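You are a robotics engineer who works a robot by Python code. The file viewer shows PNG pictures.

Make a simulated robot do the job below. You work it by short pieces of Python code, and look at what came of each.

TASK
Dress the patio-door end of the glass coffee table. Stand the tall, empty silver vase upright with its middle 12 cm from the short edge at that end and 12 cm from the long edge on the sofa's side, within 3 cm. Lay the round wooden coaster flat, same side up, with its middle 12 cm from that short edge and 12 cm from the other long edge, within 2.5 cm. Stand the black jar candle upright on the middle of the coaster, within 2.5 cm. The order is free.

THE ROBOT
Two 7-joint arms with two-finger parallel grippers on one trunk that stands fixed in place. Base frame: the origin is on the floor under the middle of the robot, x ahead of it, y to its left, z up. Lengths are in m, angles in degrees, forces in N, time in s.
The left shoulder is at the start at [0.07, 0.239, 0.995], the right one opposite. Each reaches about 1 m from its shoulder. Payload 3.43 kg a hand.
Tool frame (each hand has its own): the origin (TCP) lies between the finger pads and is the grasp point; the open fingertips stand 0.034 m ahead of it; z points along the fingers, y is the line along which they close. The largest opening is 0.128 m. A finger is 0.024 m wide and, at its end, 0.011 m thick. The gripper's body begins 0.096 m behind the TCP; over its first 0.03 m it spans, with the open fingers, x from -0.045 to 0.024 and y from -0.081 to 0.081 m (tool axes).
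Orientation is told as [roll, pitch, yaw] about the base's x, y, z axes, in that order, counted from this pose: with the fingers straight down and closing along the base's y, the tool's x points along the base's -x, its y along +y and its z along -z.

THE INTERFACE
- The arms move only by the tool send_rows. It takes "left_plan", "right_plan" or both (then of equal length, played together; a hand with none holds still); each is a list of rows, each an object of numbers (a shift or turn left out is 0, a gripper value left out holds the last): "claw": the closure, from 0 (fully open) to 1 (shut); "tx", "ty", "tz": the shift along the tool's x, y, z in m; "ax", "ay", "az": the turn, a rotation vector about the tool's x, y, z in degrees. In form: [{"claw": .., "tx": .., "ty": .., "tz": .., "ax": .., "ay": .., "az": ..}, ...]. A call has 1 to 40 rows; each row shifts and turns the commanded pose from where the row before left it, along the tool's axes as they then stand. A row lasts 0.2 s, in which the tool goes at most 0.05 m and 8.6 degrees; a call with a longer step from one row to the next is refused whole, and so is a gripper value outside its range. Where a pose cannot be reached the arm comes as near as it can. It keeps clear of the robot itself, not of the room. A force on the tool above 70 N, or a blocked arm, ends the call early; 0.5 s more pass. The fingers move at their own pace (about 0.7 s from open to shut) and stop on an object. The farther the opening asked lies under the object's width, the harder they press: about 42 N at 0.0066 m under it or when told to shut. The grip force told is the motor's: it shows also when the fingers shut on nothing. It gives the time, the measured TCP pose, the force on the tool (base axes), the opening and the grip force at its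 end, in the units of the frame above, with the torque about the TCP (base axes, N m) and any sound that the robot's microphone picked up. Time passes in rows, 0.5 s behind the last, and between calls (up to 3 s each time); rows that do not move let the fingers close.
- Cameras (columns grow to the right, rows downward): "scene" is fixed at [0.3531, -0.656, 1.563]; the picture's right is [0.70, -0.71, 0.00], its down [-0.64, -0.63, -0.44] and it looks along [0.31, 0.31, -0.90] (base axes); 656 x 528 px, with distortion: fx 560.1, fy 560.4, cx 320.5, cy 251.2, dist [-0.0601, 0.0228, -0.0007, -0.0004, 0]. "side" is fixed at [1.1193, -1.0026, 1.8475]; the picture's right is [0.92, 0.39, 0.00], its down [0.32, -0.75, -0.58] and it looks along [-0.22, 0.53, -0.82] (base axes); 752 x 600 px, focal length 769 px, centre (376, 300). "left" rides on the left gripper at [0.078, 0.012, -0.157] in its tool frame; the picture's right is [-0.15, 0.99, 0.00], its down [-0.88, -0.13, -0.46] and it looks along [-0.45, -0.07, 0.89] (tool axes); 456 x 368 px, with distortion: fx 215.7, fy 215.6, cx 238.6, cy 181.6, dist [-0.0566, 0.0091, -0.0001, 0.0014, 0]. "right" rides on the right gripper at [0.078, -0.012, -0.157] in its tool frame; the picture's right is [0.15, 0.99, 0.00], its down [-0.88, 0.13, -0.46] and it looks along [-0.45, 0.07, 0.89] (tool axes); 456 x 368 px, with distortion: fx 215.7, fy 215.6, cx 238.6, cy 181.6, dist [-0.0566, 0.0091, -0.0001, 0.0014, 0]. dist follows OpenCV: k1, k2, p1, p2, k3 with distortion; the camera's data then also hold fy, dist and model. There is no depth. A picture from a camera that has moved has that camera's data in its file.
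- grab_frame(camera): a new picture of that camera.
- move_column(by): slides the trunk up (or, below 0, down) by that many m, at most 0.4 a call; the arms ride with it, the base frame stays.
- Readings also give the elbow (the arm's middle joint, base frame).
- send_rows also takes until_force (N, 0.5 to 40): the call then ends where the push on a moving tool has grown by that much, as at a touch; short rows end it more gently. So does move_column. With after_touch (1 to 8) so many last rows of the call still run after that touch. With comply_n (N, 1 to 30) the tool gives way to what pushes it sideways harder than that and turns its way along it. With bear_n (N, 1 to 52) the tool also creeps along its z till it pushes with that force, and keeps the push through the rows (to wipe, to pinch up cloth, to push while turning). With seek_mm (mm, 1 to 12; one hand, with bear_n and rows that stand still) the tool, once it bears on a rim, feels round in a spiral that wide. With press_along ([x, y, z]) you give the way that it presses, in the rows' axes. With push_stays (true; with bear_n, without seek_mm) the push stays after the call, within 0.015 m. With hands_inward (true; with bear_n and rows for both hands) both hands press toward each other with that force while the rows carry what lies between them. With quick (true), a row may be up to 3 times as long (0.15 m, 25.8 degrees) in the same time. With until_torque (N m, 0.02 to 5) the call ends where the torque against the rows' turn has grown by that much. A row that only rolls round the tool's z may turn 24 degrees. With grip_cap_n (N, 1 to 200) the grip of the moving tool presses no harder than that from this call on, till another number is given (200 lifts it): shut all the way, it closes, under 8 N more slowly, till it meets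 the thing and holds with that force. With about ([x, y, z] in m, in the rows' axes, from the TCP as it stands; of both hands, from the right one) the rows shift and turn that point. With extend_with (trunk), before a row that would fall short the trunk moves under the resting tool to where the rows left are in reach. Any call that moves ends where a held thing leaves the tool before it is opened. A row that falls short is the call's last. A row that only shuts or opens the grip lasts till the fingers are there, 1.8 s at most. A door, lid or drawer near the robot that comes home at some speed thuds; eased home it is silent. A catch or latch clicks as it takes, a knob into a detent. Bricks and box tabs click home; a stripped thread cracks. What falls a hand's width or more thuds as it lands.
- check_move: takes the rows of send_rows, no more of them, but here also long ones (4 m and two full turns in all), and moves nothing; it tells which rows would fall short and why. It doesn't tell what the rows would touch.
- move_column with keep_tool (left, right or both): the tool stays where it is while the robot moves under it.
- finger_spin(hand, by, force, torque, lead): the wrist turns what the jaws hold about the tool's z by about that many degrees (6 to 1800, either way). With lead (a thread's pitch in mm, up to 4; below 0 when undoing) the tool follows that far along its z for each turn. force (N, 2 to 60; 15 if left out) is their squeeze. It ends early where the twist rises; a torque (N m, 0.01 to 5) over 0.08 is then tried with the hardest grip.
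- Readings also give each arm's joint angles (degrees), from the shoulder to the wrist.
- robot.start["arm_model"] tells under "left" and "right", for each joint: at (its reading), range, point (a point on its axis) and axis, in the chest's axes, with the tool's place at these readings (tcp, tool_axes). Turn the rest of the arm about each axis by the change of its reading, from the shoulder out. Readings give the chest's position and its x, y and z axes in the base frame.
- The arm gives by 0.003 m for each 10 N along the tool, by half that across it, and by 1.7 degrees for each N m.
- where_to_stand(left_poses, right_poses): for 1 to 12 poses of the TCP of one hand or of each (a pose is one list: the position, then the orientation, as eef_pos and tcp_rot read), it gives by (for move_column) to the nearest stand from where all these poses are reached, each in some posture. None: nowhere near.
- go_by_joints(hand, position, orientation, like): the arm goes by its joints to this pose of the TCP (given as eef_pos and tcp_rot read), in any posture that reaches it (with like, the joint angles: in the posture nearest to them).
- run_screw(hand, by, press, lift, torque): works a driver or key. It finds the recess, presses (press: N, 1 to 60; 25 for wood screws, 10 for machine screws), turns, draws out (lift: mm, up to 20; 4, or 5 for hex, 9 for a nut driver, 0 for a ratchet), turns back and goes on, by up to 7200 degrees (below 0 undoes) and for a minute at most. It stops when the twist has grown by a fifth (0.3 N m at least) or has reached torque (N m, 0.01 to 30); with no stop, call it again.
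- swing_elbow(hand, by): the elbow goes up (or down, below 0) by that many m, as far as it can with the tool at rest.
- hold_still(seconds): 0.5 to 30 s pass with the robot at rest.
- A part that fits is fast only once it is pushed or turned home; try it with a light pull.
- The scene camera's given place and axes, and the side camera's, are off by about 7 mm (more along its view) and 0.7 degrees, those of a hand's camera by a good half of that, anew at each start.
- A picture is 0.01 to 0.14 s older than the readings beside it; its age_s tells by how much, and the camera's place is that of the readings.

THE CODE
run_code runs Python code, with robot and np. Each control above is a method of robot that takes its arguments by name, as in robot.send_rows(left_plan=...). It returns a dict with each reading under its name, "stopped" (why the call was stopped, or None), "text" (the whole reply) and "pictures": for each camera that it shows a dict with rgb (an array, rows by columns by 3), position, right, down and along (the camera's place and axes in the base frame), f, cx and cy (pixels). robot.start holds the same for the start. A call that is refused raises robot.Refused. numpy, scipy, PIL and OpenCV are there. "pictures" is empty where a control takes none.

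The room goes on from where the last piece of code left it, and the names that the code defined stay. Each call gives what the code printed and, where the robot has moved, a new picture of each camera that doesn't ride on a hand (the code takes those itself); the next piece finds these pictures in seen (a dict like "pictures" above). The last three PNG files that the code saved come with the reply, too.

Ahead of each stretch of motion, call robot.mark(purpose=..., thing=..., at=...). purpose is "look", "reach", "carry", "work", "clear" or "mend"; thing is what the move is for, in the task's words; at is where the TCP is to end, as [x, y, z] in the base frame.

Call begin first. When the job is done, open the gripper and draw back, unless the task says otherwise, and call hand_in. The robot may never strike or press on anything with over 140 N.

Request:
begin()

```text
The code runs in /workdir/runs/start0.
time: 0.0
left_eef_pos: [0.6146, -0.0945, 0.8959]
left_tcp_rot: [0.0, -0.1, 0.0]
left_contact_force: [-0.8, 0.2, -0.8]
left_moment: [0.0, -0.02, 0.02]
left_gripper_width: 0.1278
left_grasp_force: 0.2
left_joint angles: [87.9, -4.6, -63.8, 69.6, 78.3, -114.5, 71.3]
left_elbow: [0.4952, 0.1798, 0.9923]
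right_eef_pos: [0.3616, -0.4581, 0.8927]
right_tcp_rot: [-0.3, -0.1, 0.0]
right_contact_force: [-0.3, -0.1, 0.3]
right_moment: [0.03, 0.0, -0.03]
right_gripper_width: 0.1277
right_grasp_force: 0.0
right_joint angles: [47.0, 83.5, -20.2, 128.8, 104.7, -113.7, 45.6]
right_elbow: [0.1365, -0.6644, 0.9769]
trunk travel left (down, up): [-0.475, 0.465]
chest position: [-0.0097, 0.0103, 0.996]
chest axes: [[1.0, 0.0002, 0.0093], [-0.0001, 0.9999, -0.0103], [-0.0093, 0.0103, 0.9999]]
at 0 s; pictures: scene, side
```

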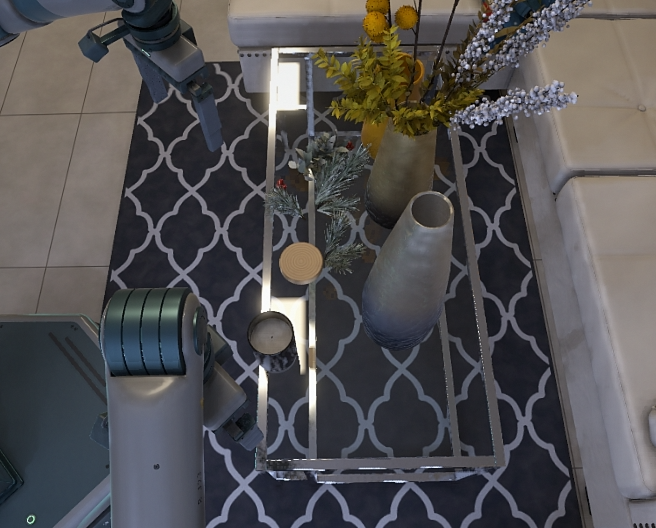

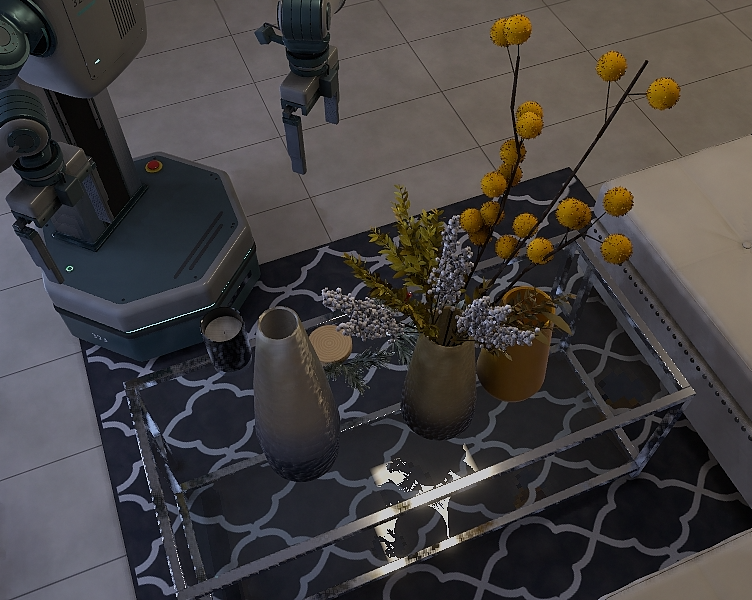

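```python
import numpy as np, cv2
from PIL import Image
print(robot.start.keys())
for k,v in robot.start['pictures'].items():
    print(k,{a:b for a,b in v.items() if a!='rgb'})
print(robot.start['arm_model'])
P0=robot.start['pictures']
def save(name,rgb,s=2,box=None,gamma=1.0):
    a=rgb
    if box: a=a[box[1]:box[3],box[0]:box[2]]
    a=(255*(a/255.)**gamma).astype(np.uint8)
    a=cv2.resize(a,None,fx=s,fy=s,interpolation=cv2.INTER_CUBIC)
    Image.fromarray(a).save(name)
save('a.png',P0['scene']['rgb'],2,gamma=0.7)
save('b.png',P0['side']['rgb'],2,gamma=0.6)
HL=robot.grab_frame(camera='left'); HR=robot.grab_frame(camera='right')
print(HL['text'],HR['text'])
HL=HL['pictures']['left'];HR=HR['pictures']['right']
save('c.png',np.hstack([HL['rgb'],HR['rgb']]),2,gamma=0.7)
print({a:b for a,b in HL.items() if a!='rgb'})
```

```text
dict_keys(['stopped', 'text', 'time', 'left_eef_pos', 'left_tcp_rot', 'left_contact_force', 'left_moment', 'left_gripper_width', 'left_grasp_force', 'left_joint angles', 'left_elbow', 'right_eef_pos', 'right_tcp_rot', 'right_contact_force', 'right_moment', 'right_gripper_width', 'right_grasp_force', 'right_joint angles', 'right_elbow', 'trunk travel left (down, up)', 'chest position', 'chest axes', 'pictures', 'arm_model'])
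scene {'position': array([ 0.3531, -0.656 ,  1.563 ]), 'right': array([ 0.7024, -0.7118,  0.    ]), 'down': array([-0.6397, -0.6312, -0.4387]), 'along': array([ 0.3123,  0.3081, -0.8986]), 'f': 560.1, 'cx': 320.5, 'cy': 251.2, 'fy': 560.4, 'dist': array([-0.0601,  0.0228, -0.0007, -0.0004,  0.    ]), 'model': 'radial', 'age_s': 0.082}
right {'position': array([ 0.2825, -0.4685,  1.0483]), 'right': array([-0.1462,  0.9893, -0.0055]), 'down': array([0.8797, 0.1325, 0.4566]), 'along': array([ 0.4525,  0.0619, -0.8896]), 'f': 215.7, 'cx': 238.6, 'cy': 181.6, 'fy': 215.6, 'dist': array([-0.0566,  0.0091, -0.0001,  0.0014,  0.    ]), 'model': 'radial', 'age_s': 0.084}
left {'position': array([ 0.5362, -0.0845,  1.0524]), 'right': array([1.468e-01, 9.892e-01, 5.000e-04]), 'down': array([ 0.8793, -0.1307,  0.4579]), 'along': array([ 0.453 , -0.0669, -0.889 ]), 'f': 215.7, 'cx': 238.6, 'cy': 181.6, 'fy': 215.6, 'dist': array([-0.0566,  0.0091, -0.0001,  0.0014,  0.    ]), 'model': 'radial', 'age_s': 0.089}
side {'position': array([ 1.1193, -1.0026,  1.8475]), 'right': array([0.922 , 0.3872, 0.    ]), 'down': array([ 0.3166, -0.7538, -0.5759]), 'along': array([-0.223 ,  0.5309, -0.8175]), 'f': 768.7, 'cx': 376.0, 'cy': 300.0, 'age_s': 0.095}
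{'left': {'at': [87.93, -4.56, -63.79, 69.61, 78.33, -114.49, 71.27], 'range': [[-66.0, 170.0], [-23.0, 147.0], [-147.0, 147.0], [2.0, 144.0], [-164.0, 164.0], [-115.0, 115.0], [-172.0, 172.0]], 'point': [[0.0792, 0.153, -0.0007], [0.0792, 0.2291, 0.0001], [0.2072, 0.219, -0.0058], [0.5042, 0.1659, -0.0055], [0.5674, 0.08, 0.0304], [0.6358, -0.1192, 0.1201], [0.6349, -0.1181, 0.0651]], 'axis': [[-0.0001, -0.9999, -0.0103], [0.0454, -0.0103, 0.9989], [-0.9958, 0.0791, 0.0461], [-0.0758, -0.4309, -0.8992], [-0.2988, 0.8702, -0.3918], [-0.947, -0.3212, 0.0088], [0.0162, -0.0206, 0.9997]], 'slides': [False, False, False, False, False, False, False], 'tcp': [0.632, -0.1143, -0.1158], 'tool_axes': [[-0.9999, -0.0002, 0.0162], [0.0002, 0.9998, 0.0206], [-0.0162, 0.0206, -0.9997]]}, 'right': {'at': [47.05, 83.55, -20.25, 128.76, 104.67, -113.71, 45.63], 'range': [[-66.0, 170.0], [-23.0, 147.0], [-147.0, 147.0], [2.0, 144.0], [-164.0, 164.0], [-115.0, 115.0], [-172.0, 172.0]], 'point': [[0.0792, -0.1736, -0.0041], [0.0792, -0.2497, -0.0049], [0.0897, -0.3773, -0.0161], [0.1433, -0.6739, -0.0279], [0.2333, -0.6287, 0.0222], [0.3814, -0.4803, 0.1141], [0.3805, -0.4794, 0.0591]], 'axis': [[-0.0001, -0.9999, -0.0103], [-0.6881, 0.0076, -0.7255], [0.0814, -0.9928, -0.0876], [-0.4383, -0.1146, 0.8915], [0.647, 0.6483, 0.4014], [0.7146, -0.6992, -0.0226], [-0.0165, 0.0154, -0.9997]], 'slides': [False, False, False, False, False, False, False], 'tcp': [0.3775, -0.4766, -0.1219], 'tool_axes': [[-0.9999, -0.0001, 0.0165], [0.0001, 0.9999, 0.0154], [-0.0165, 0.0154, -0.9997]]}}
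taken taken
{'position': array([ 0.5362, -0.0845,  1.0524]), 'right': array([1.468e-01, 9.892e-01, 5.000e-04]), 'down': array([ 0.8793, -0.1307,  0.4579]), 'along': array([ 0.453 , -0.0669, -0.889 ]), 'f': 215.7, 'cx': 238.6, 'cy': 181.6, 'fy': 215.6, 'dist': array([-0.0566,  0.0091, -0.0001,  0.0014,  0.    ]), 'model': 'radial', 'age_s': 0.089}
at 0 s; pictures: a.png, b.png, c.png
```

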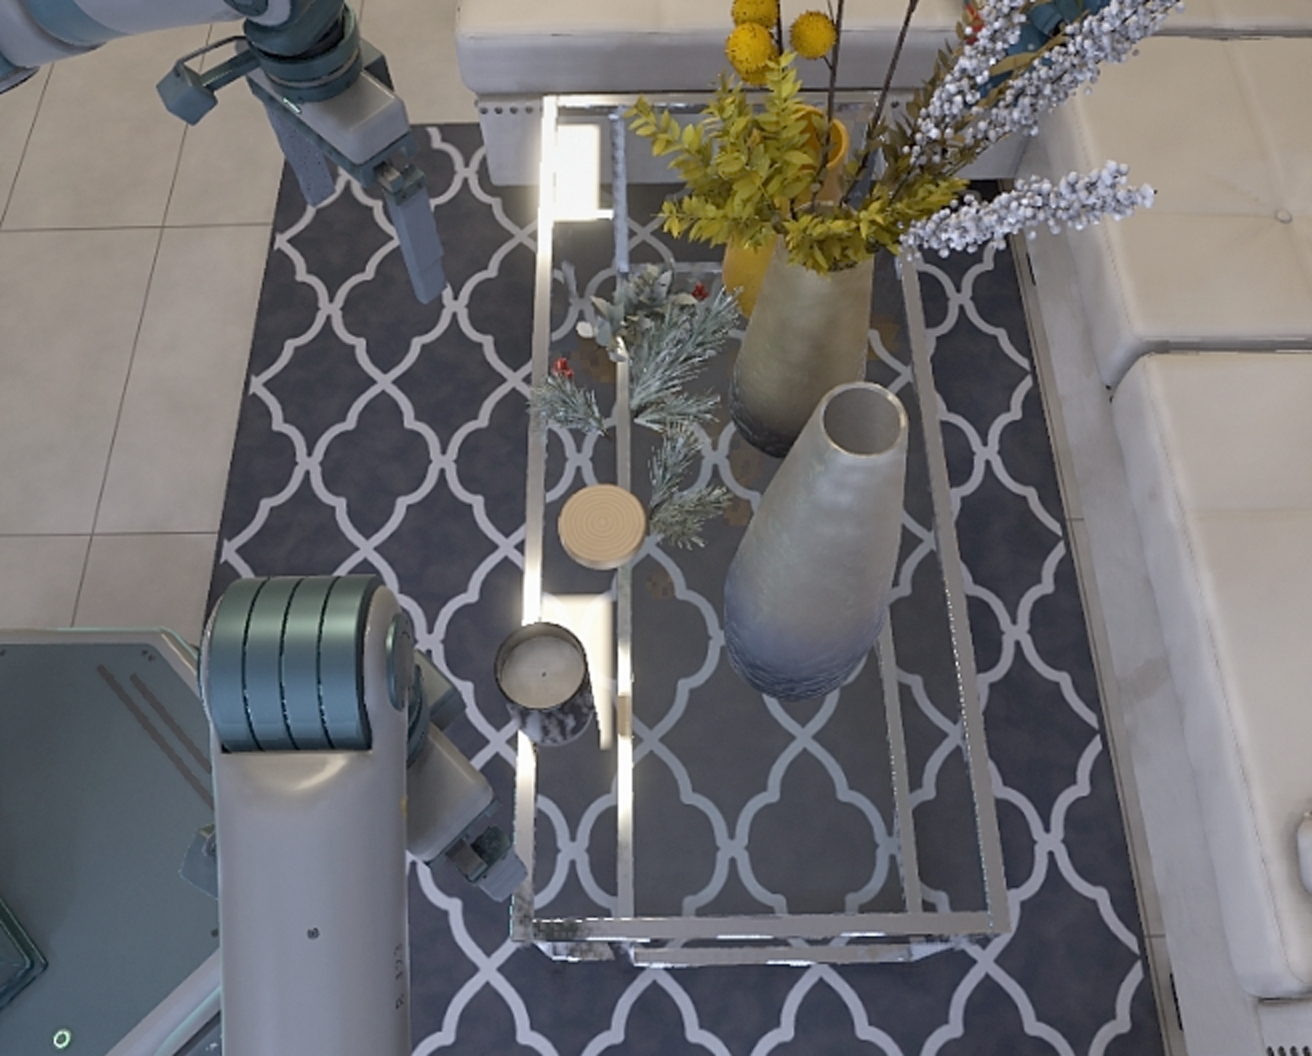

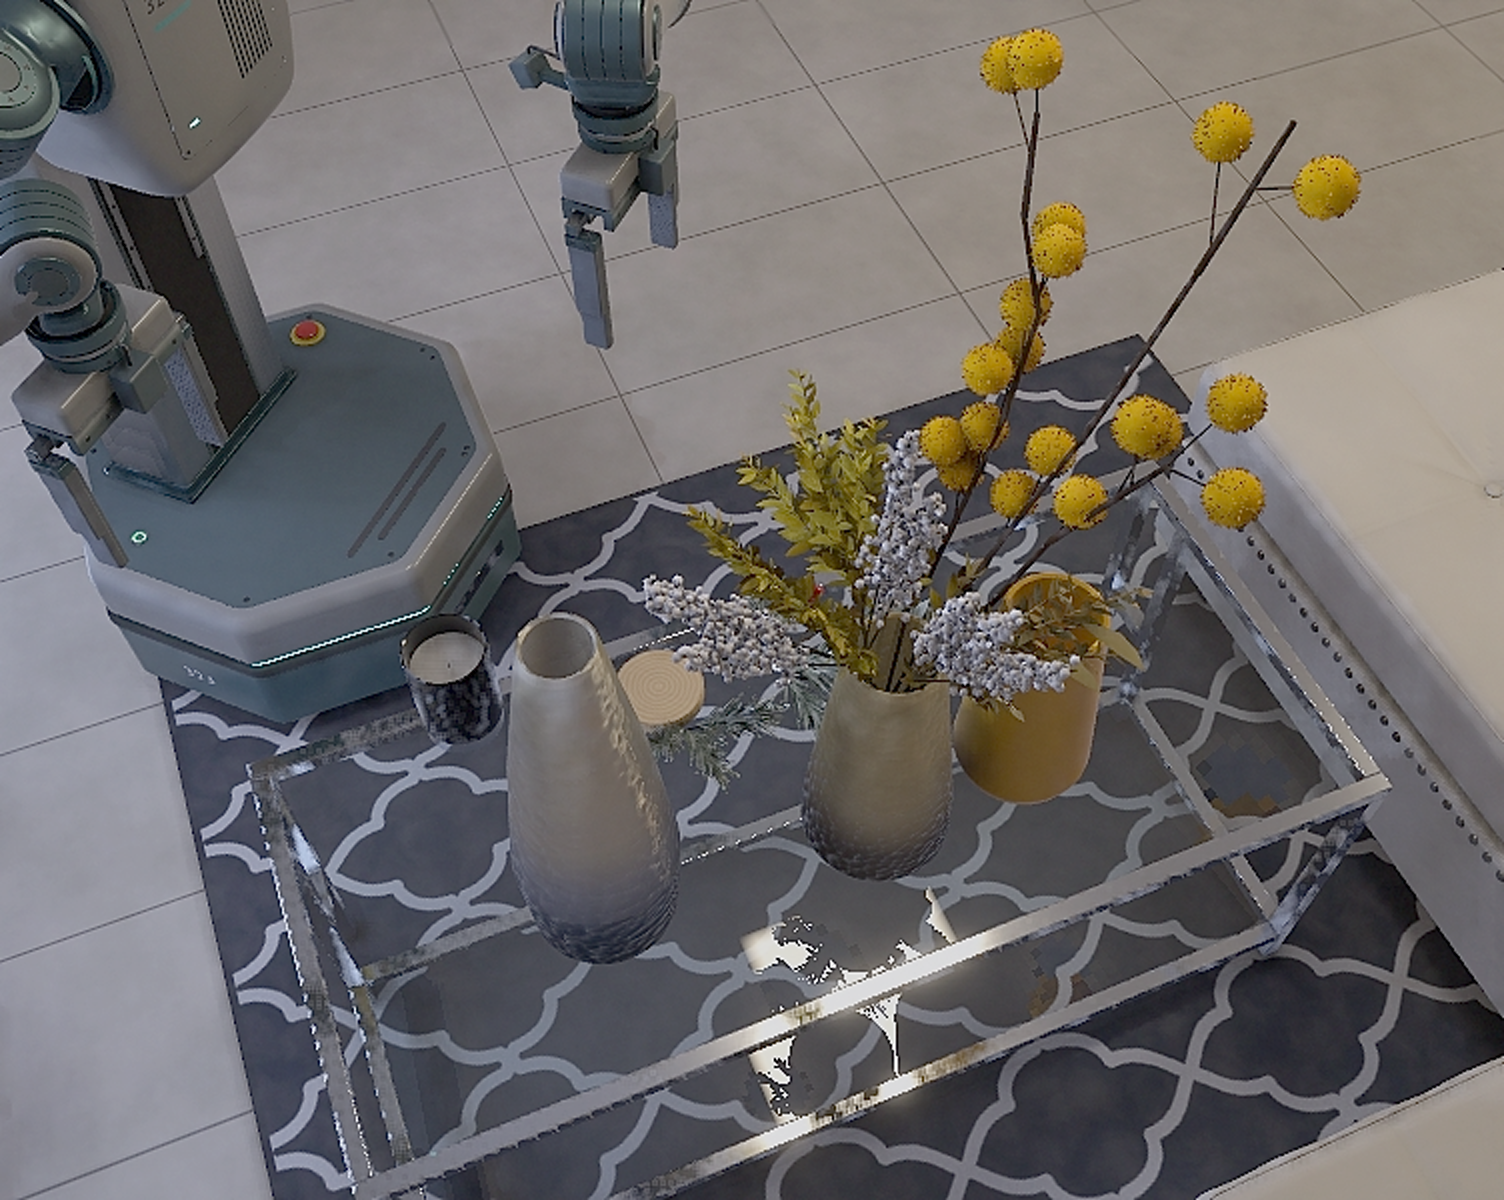

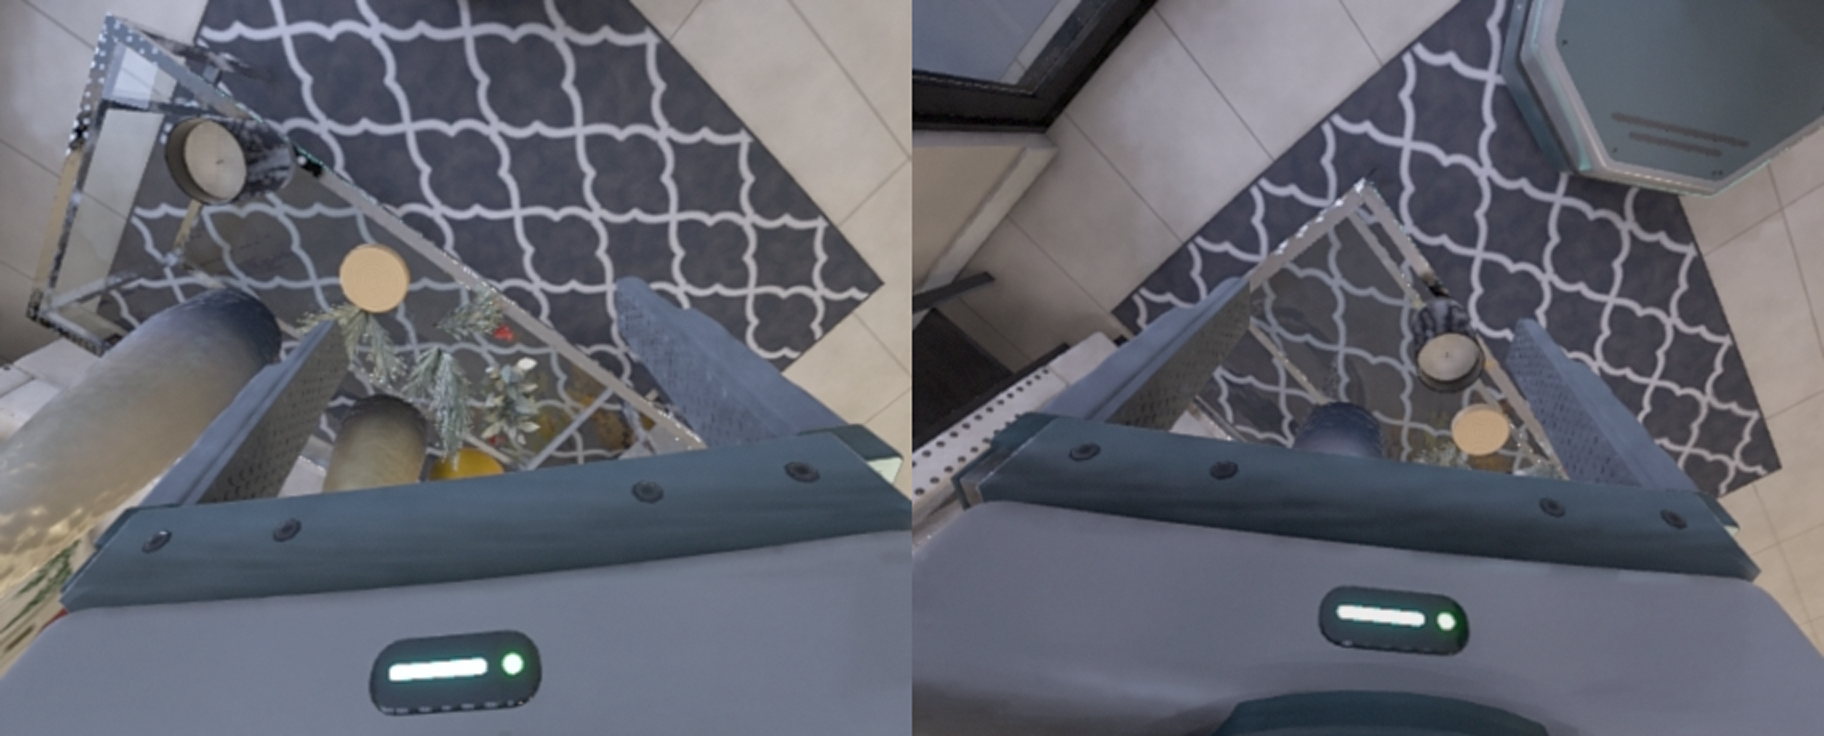

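```python
from PIL import ImageDraw
def zoom(rgb,box,s=6,gamma=0.7,step=10,pts=None,polys=None):
    a=rgb[box[1]:box[3],box[0]:box[2]]
    a=(255*(a/255.)**gamma).astype(np.uint8)
    a=cv2.resize(a,None,fx=s,fy=s,interpolation=cv2.INTER_CUBIC)
    im=Image.fromarray(a); d=ImageDraw.Draw(im)
    def T(p): return ((p[0]-box[0]+0.5)*s-0.5,(p[1]-box[1]+0.5)*s-0.5)
    for x in range((box[0]//step+1)*step,box[2],step):
        X=T((x,0))[0]; d.line([(X,0),(X,8)],fill=(255,255,0)); d.text((X-8,9),str(x),fill=(255,255,0))
    for y in range((box[1]//step+1)*step,box[3],step):
        Y=T((0,y))[1]; d.line([(0,Y),(8,Y)],fill=(255,255,0)); d.text((9,Y-5),str(y),fill=(255,255,0))
    for x in range((box[0]//step+1)*step,box[2],step):
        for y in range((box[1]//step+1)*step,box[3],step):
            X,Y=T((x,y)); d.point([(X,Y),(X+1,Y),(X,Y+1),(X-1,Y),(X,Y-1)],fill=(0,255,0))
    if pts is not None:
        for p in pts:
            X,Y=T(p); d.line([(X-5,Y),(X+5,Y)],fill=(255,0,0)); d.line([(X,Y-5),(X,Y+5)],fill=(255,0,0))
    if polys is not None:
        for pl in polys:
            d.line([T(p) for p in pl],fill=(255,0,0))
    return im
def ray(c,uv):
    K=np.array([[c['f'],0,c['cx']],[0,c.get('fy',c['f']),c['cy']],[0,0,1.]])
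    p=cv2.undistortPoints(np.array(uv,float).reshape(-1,1,2),K,np.array(c.get('dist',np.zeros(5)),float)).reshape(-1,2)
    d=p[:,:1]*c['right']+p[:,1:]*c['down']+c['along']
    d/=np.linalg.norm(d,axis=1,keepdims=True)
    return d[0] if np.ndim(uv)==1 else d
def proj(c,X):
    X=np.array(X,float); one=X.ndim==1
    X=X.reshape(-1,3)-c['position']
    Y=np.stack([X@c['right'],X@c['down'],X@c['along']],1)
    K=np.array([[c['f'],0,c['cx']],[0,c.get('fy',c['f']),c['cy']],[0,0,1.]])
    p=cv2.projectPoints(Y,np.zeros(3),np.zeros(3),K,np.array(c.get('dist',np.zeros(5)),float))[0].reshape(-1,2)
    return p[0] if one else p
def onz(c,uv,z):
    d=ray(c,uv)
    t=(z-c['position'][2])/d[...,2]
    return c['position']+d*np.expand_dims(t,-1)
def tri(obs):
    A=np.zeros((3,3));b=np.zeros(3)
    for c,uv in obs:
        d=ray(c,uv);M=np.eye(3)-np.outer(d,d);A+=M;b+=M@c['position']
    X=np.linalg.solve(A,b)
    return X,[np.round(proj(c,X)-uv,1) for c,uv in obs]
SC=P0['scene'];SD=P0['side']
zoom(SC['rgb'],(235,180,515,490),4).save('a.png')
zoom(SD['rgb'],(110,290,370,600),4,0.55).save('b.png')
zoom(HL['rgb'],(0,0,260,200),5).save('c.png')
```

```text
at 0 s; pictures: a.png, b.png, c.png
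```

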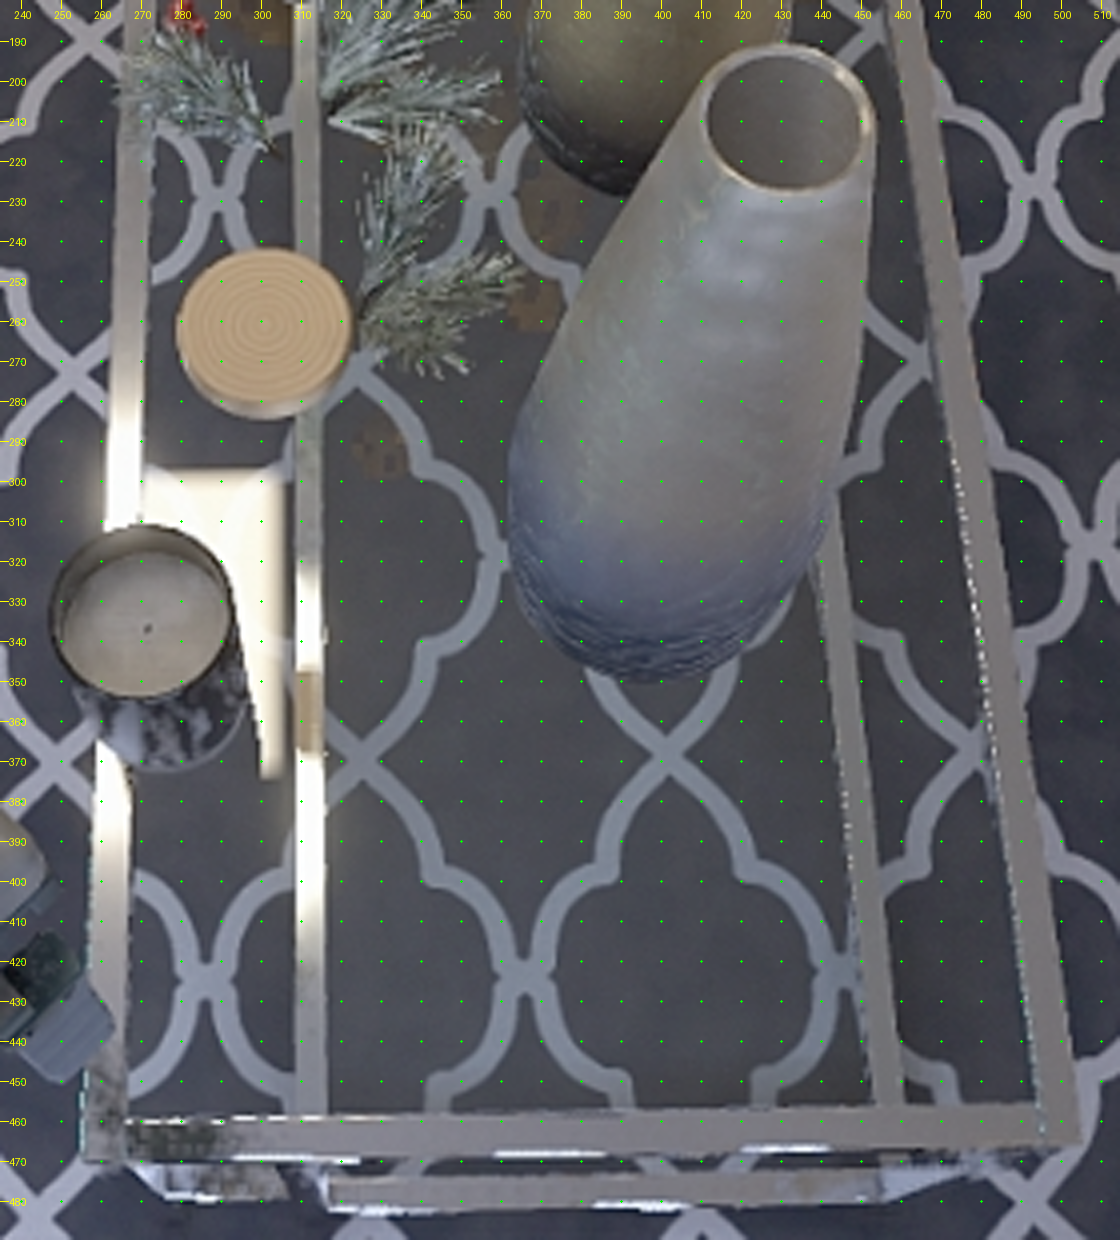

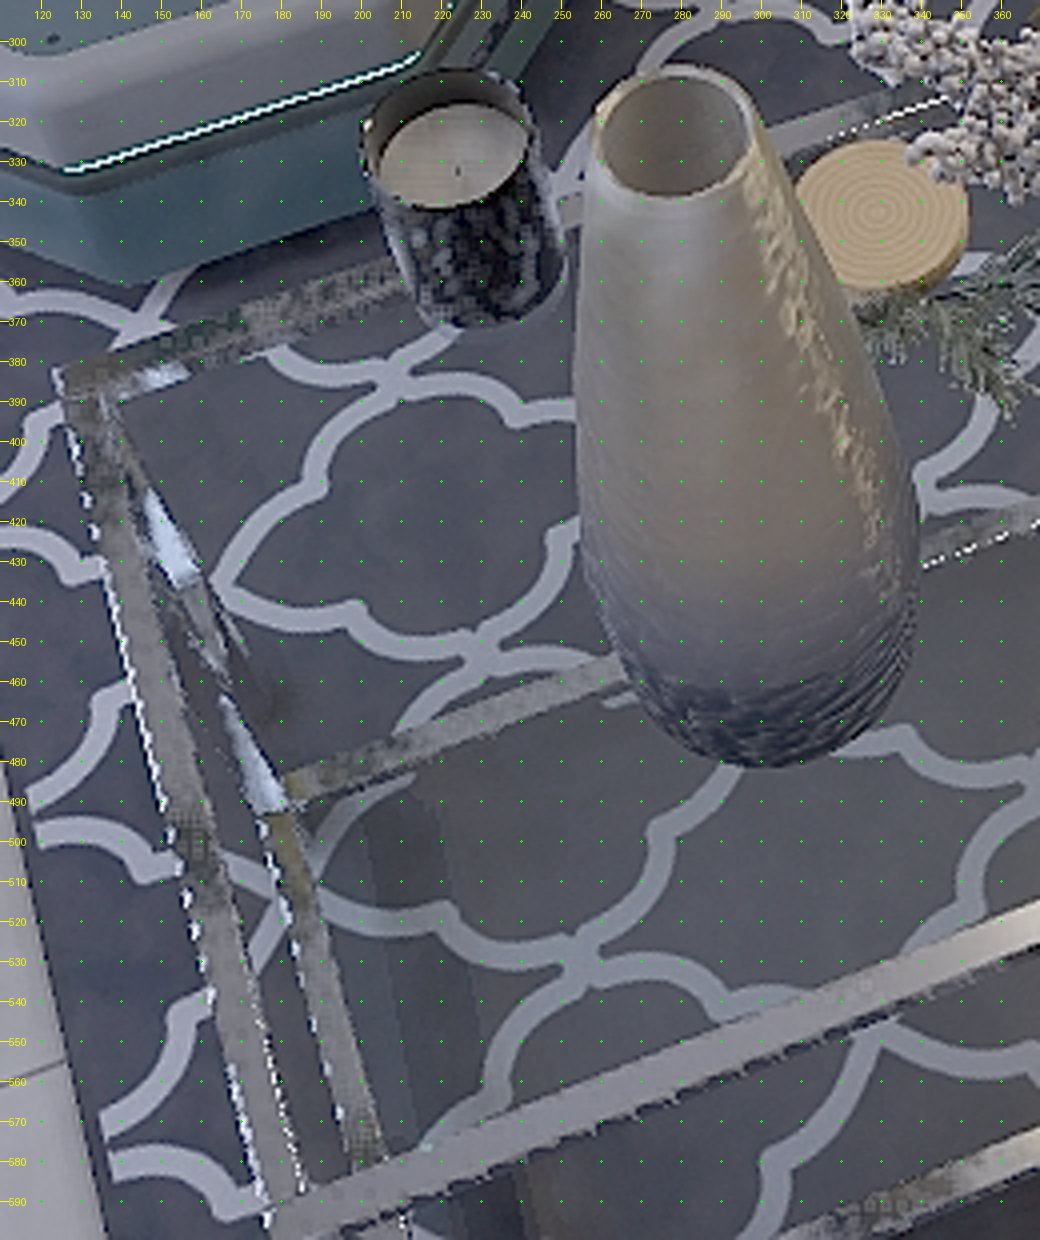

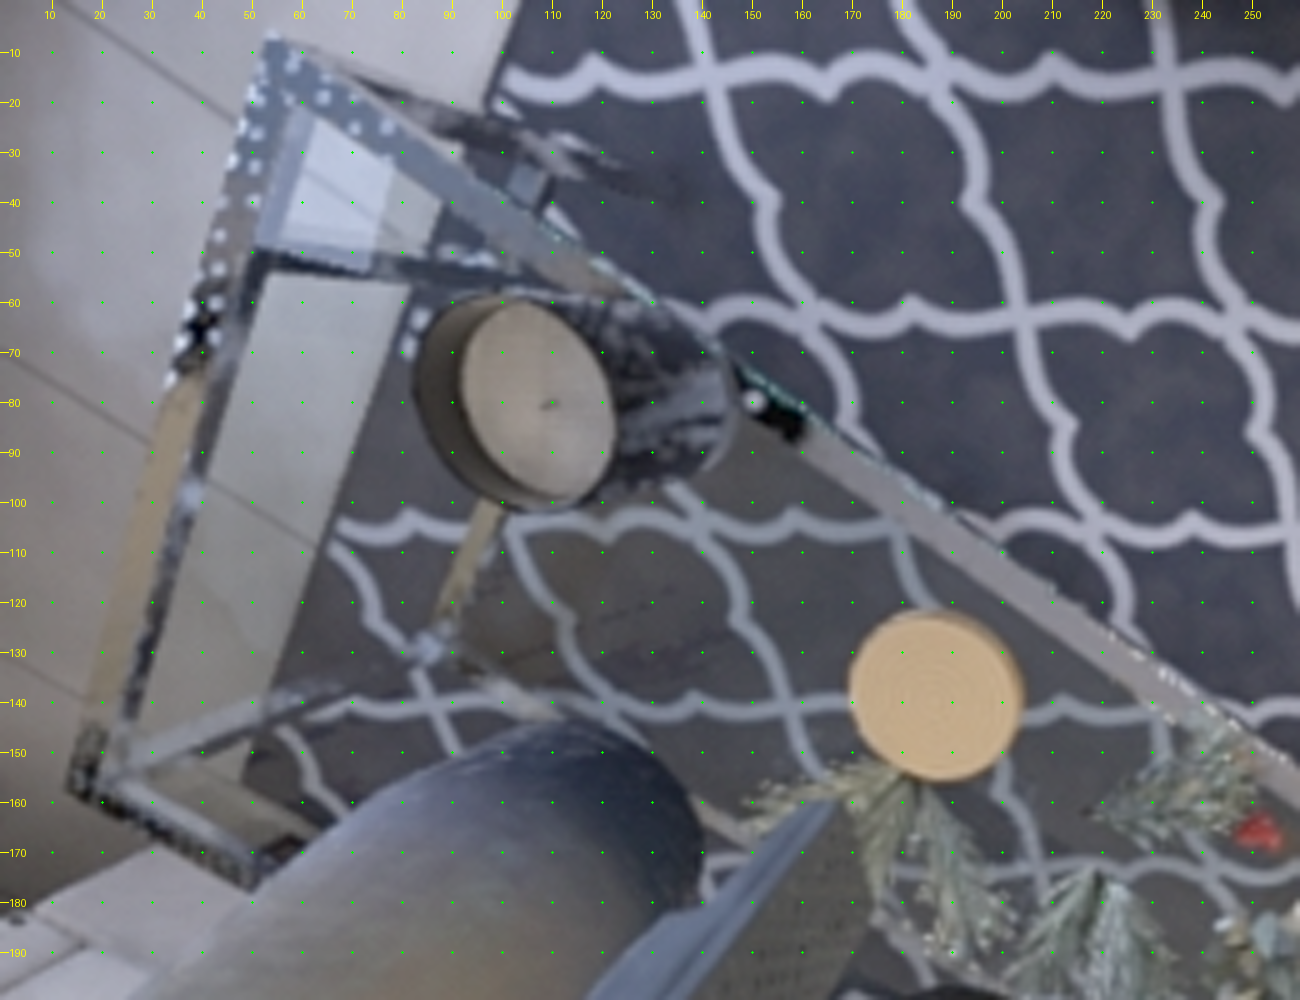

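```python
print('coaster',tri([(SC,(300.5,261.2)),(SD,(328.8,342.8)),(HL,(186.3,139.3)),(HR,(284,215))]))
print('wick',tri([(SC,(271.5,336.5)),(SD,(224.2,332.5)),(HL,(109,80.5))]))
print('vase top',tri([(SC,(431.5,209.5)),(SD,(278.5,322.5))]))
print('cornerA',tri([(SC,(255,469.5)),(SD,(123,382)),(HL,(53.5,6.5))]))
print('cornerB',tri([(SC,(505,465.5)),(HL,(13,157))]))
zoom(HR['rgb'],(130,70,330,240),6).save('a.png')
zoom(SD['rgb'],(520,200,720,500),4,0.55).save('b.png')
zoom(SC['rgb'],(230,20,480,200),5).save('c.png')
```

```text
coaster (array([ 0.68823043, -0.25512802,  0.45748658]), [array([-2.9, -1.9]), array([-3.8,  4.7]), array([0.7, 1.3]), array([0.8, 0.9])])
wick (array([ 0.51289692, -0.36159685,  0.55386455]), [array([-2.9, -2.7]), array([-4.1,  2.5]), array([1.3, 2.8])])
vase top (array([ 0.74126824, -0.48509114,  0.89568773]), [array([-2. , -4.2]), array([-2.7,  3.4])])
cornerA (array([ 0.32878735, -0.49549162,  0.44393829]), [array([-4.1, -3.7]), array([-4. ,  2.8]), array([0.5, 2.8])])
cornerB (array([ 0.66182836, -0.84002347,  0.43546246]), [array([-2.3,  2.3]), array([0.5, 1.9])])
at 0 s; pictures: a.png, b.png, c.png
```

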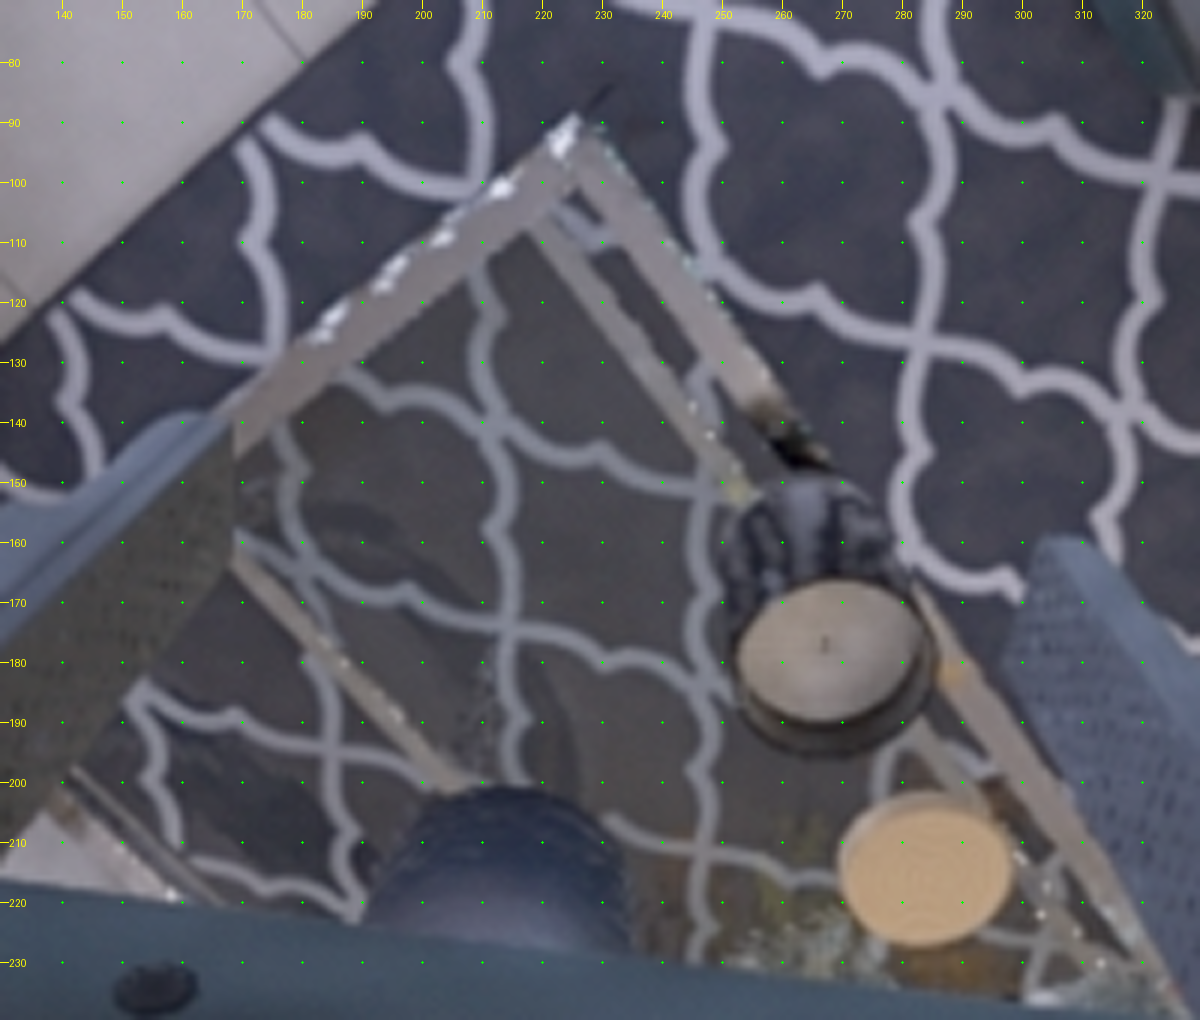

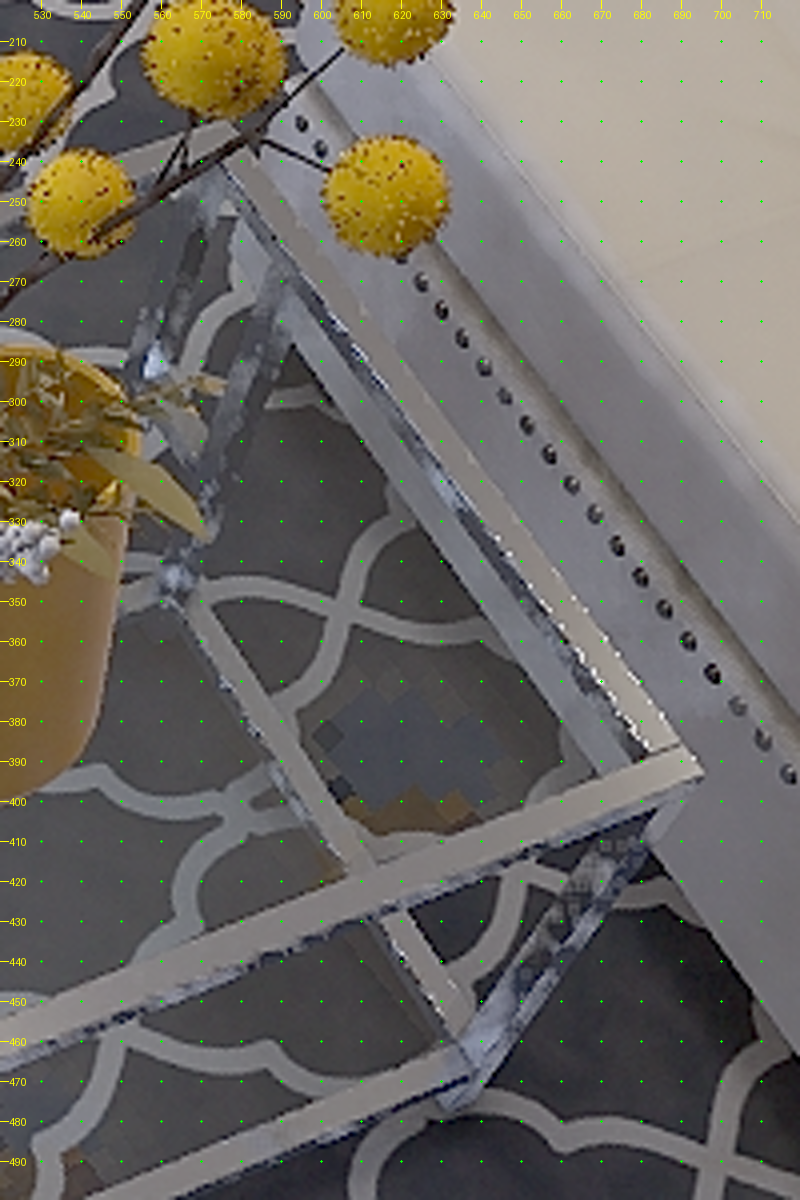

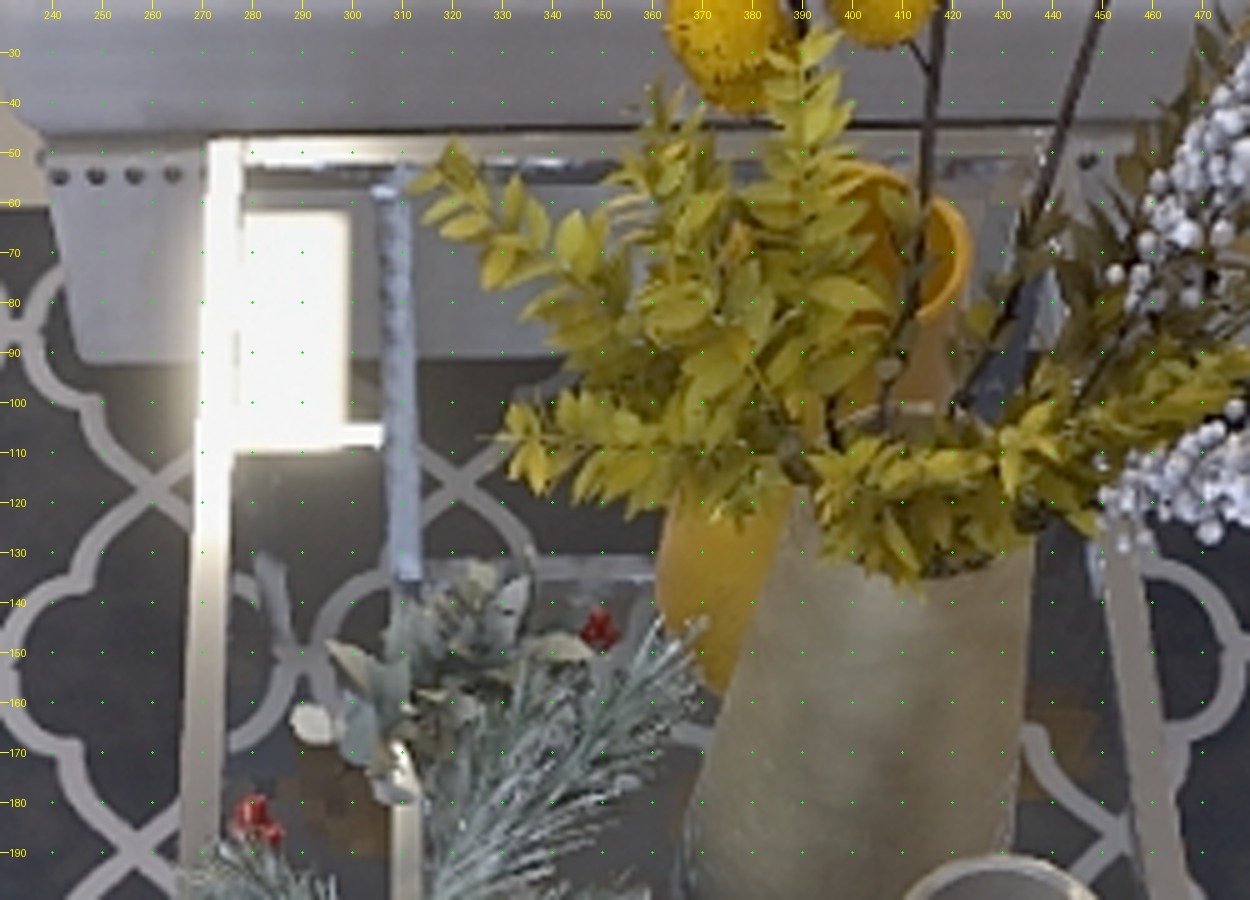

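```python
from scipy.spatial.transform import Rotation as Rot
R0=np.diag([-1.,1,-1])
def Rof(rpy): return Rot.from_euler('xyz',rpy,degrees=True).as_matrix()@R0
def rpyof(R): return Rot.from_matrix(R@R0.T).as_euler('xyz',degrees=True)
st=robot.start
def tipbox(hand,sgn,rd=None):
    rd=rd or st
    p=np.array(rd[hand+'_eef_pos']);R=Rof(rd[hand+'_tcp_rot']);w=rd[hand+'_gripper_width']/2
    return np.array([p+R@np.array([x,sgn*y,0.034]) for x,y in [(-.012,w),(.012,w),(.012,w+.011),(-.012,w+.011),(-.012,w)]])
a=zoom(SC['rgb'],(130,60,250,170),8,polys=[proj(SC,tipbox('left',s)) for s in (1,-1)])
b=zoom(SC['rgb'],(200,380,290,490),8,polys=[proj(SC,tipbox('right',s)) for s in (1,-1)])
Image.fromarray(np.hstack([np.array(a),np.array(b)])).save('a.png')
a=zoom(SD['rgb'],(270,85,360,190),8,.55,polys=[proj(SD,tipbox('left',s)) for s in (1,-1)])
b=zoom(SD['rgb'],(20,190,130,295),8,.55,polys=[proj(SD,tipbox('right',s)) for s in (1,-1)])
Image.fromarray(np.hstack([np.array(a),np.array(b)])).save('b.png')
# floor rectification
def rect(c,z,x0,x1,y0,y1,res=0.004):
    xs=np.arange(x0,x1,res);ys=np.arange(y1,y0,-res)
    X,Y=np.meshgrid(xs,ys);P=np.stack([X,Y,np.full_like(X,z)],-1).reshape(-1,3)
    uv=proj(c,P).reshape(X.shape+(2,)).astype(np.float32)
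    ok=(((P-c['position'])@c['along'])/np.linalg.norm(P-c['position'],axis=1)>0.5).reshape(X.shape)
    im=cv2.remap(c['rgb'],uv[...,0],uv[...,1],cv2.INTER_CUBIC); im[~ok]=0
    return im
ims=[(255*(rect(c,0.005,-0.1,1.5,-1.1,0.9,0.004)/255.)**.6).astype(np.uint8) for c in (SC,SD,HL,HR)]
Image.fromarray(np.hstack(ims)).save('c.png')
```

```text
at 0 s; pictures: a.png, b.png, c.png
```

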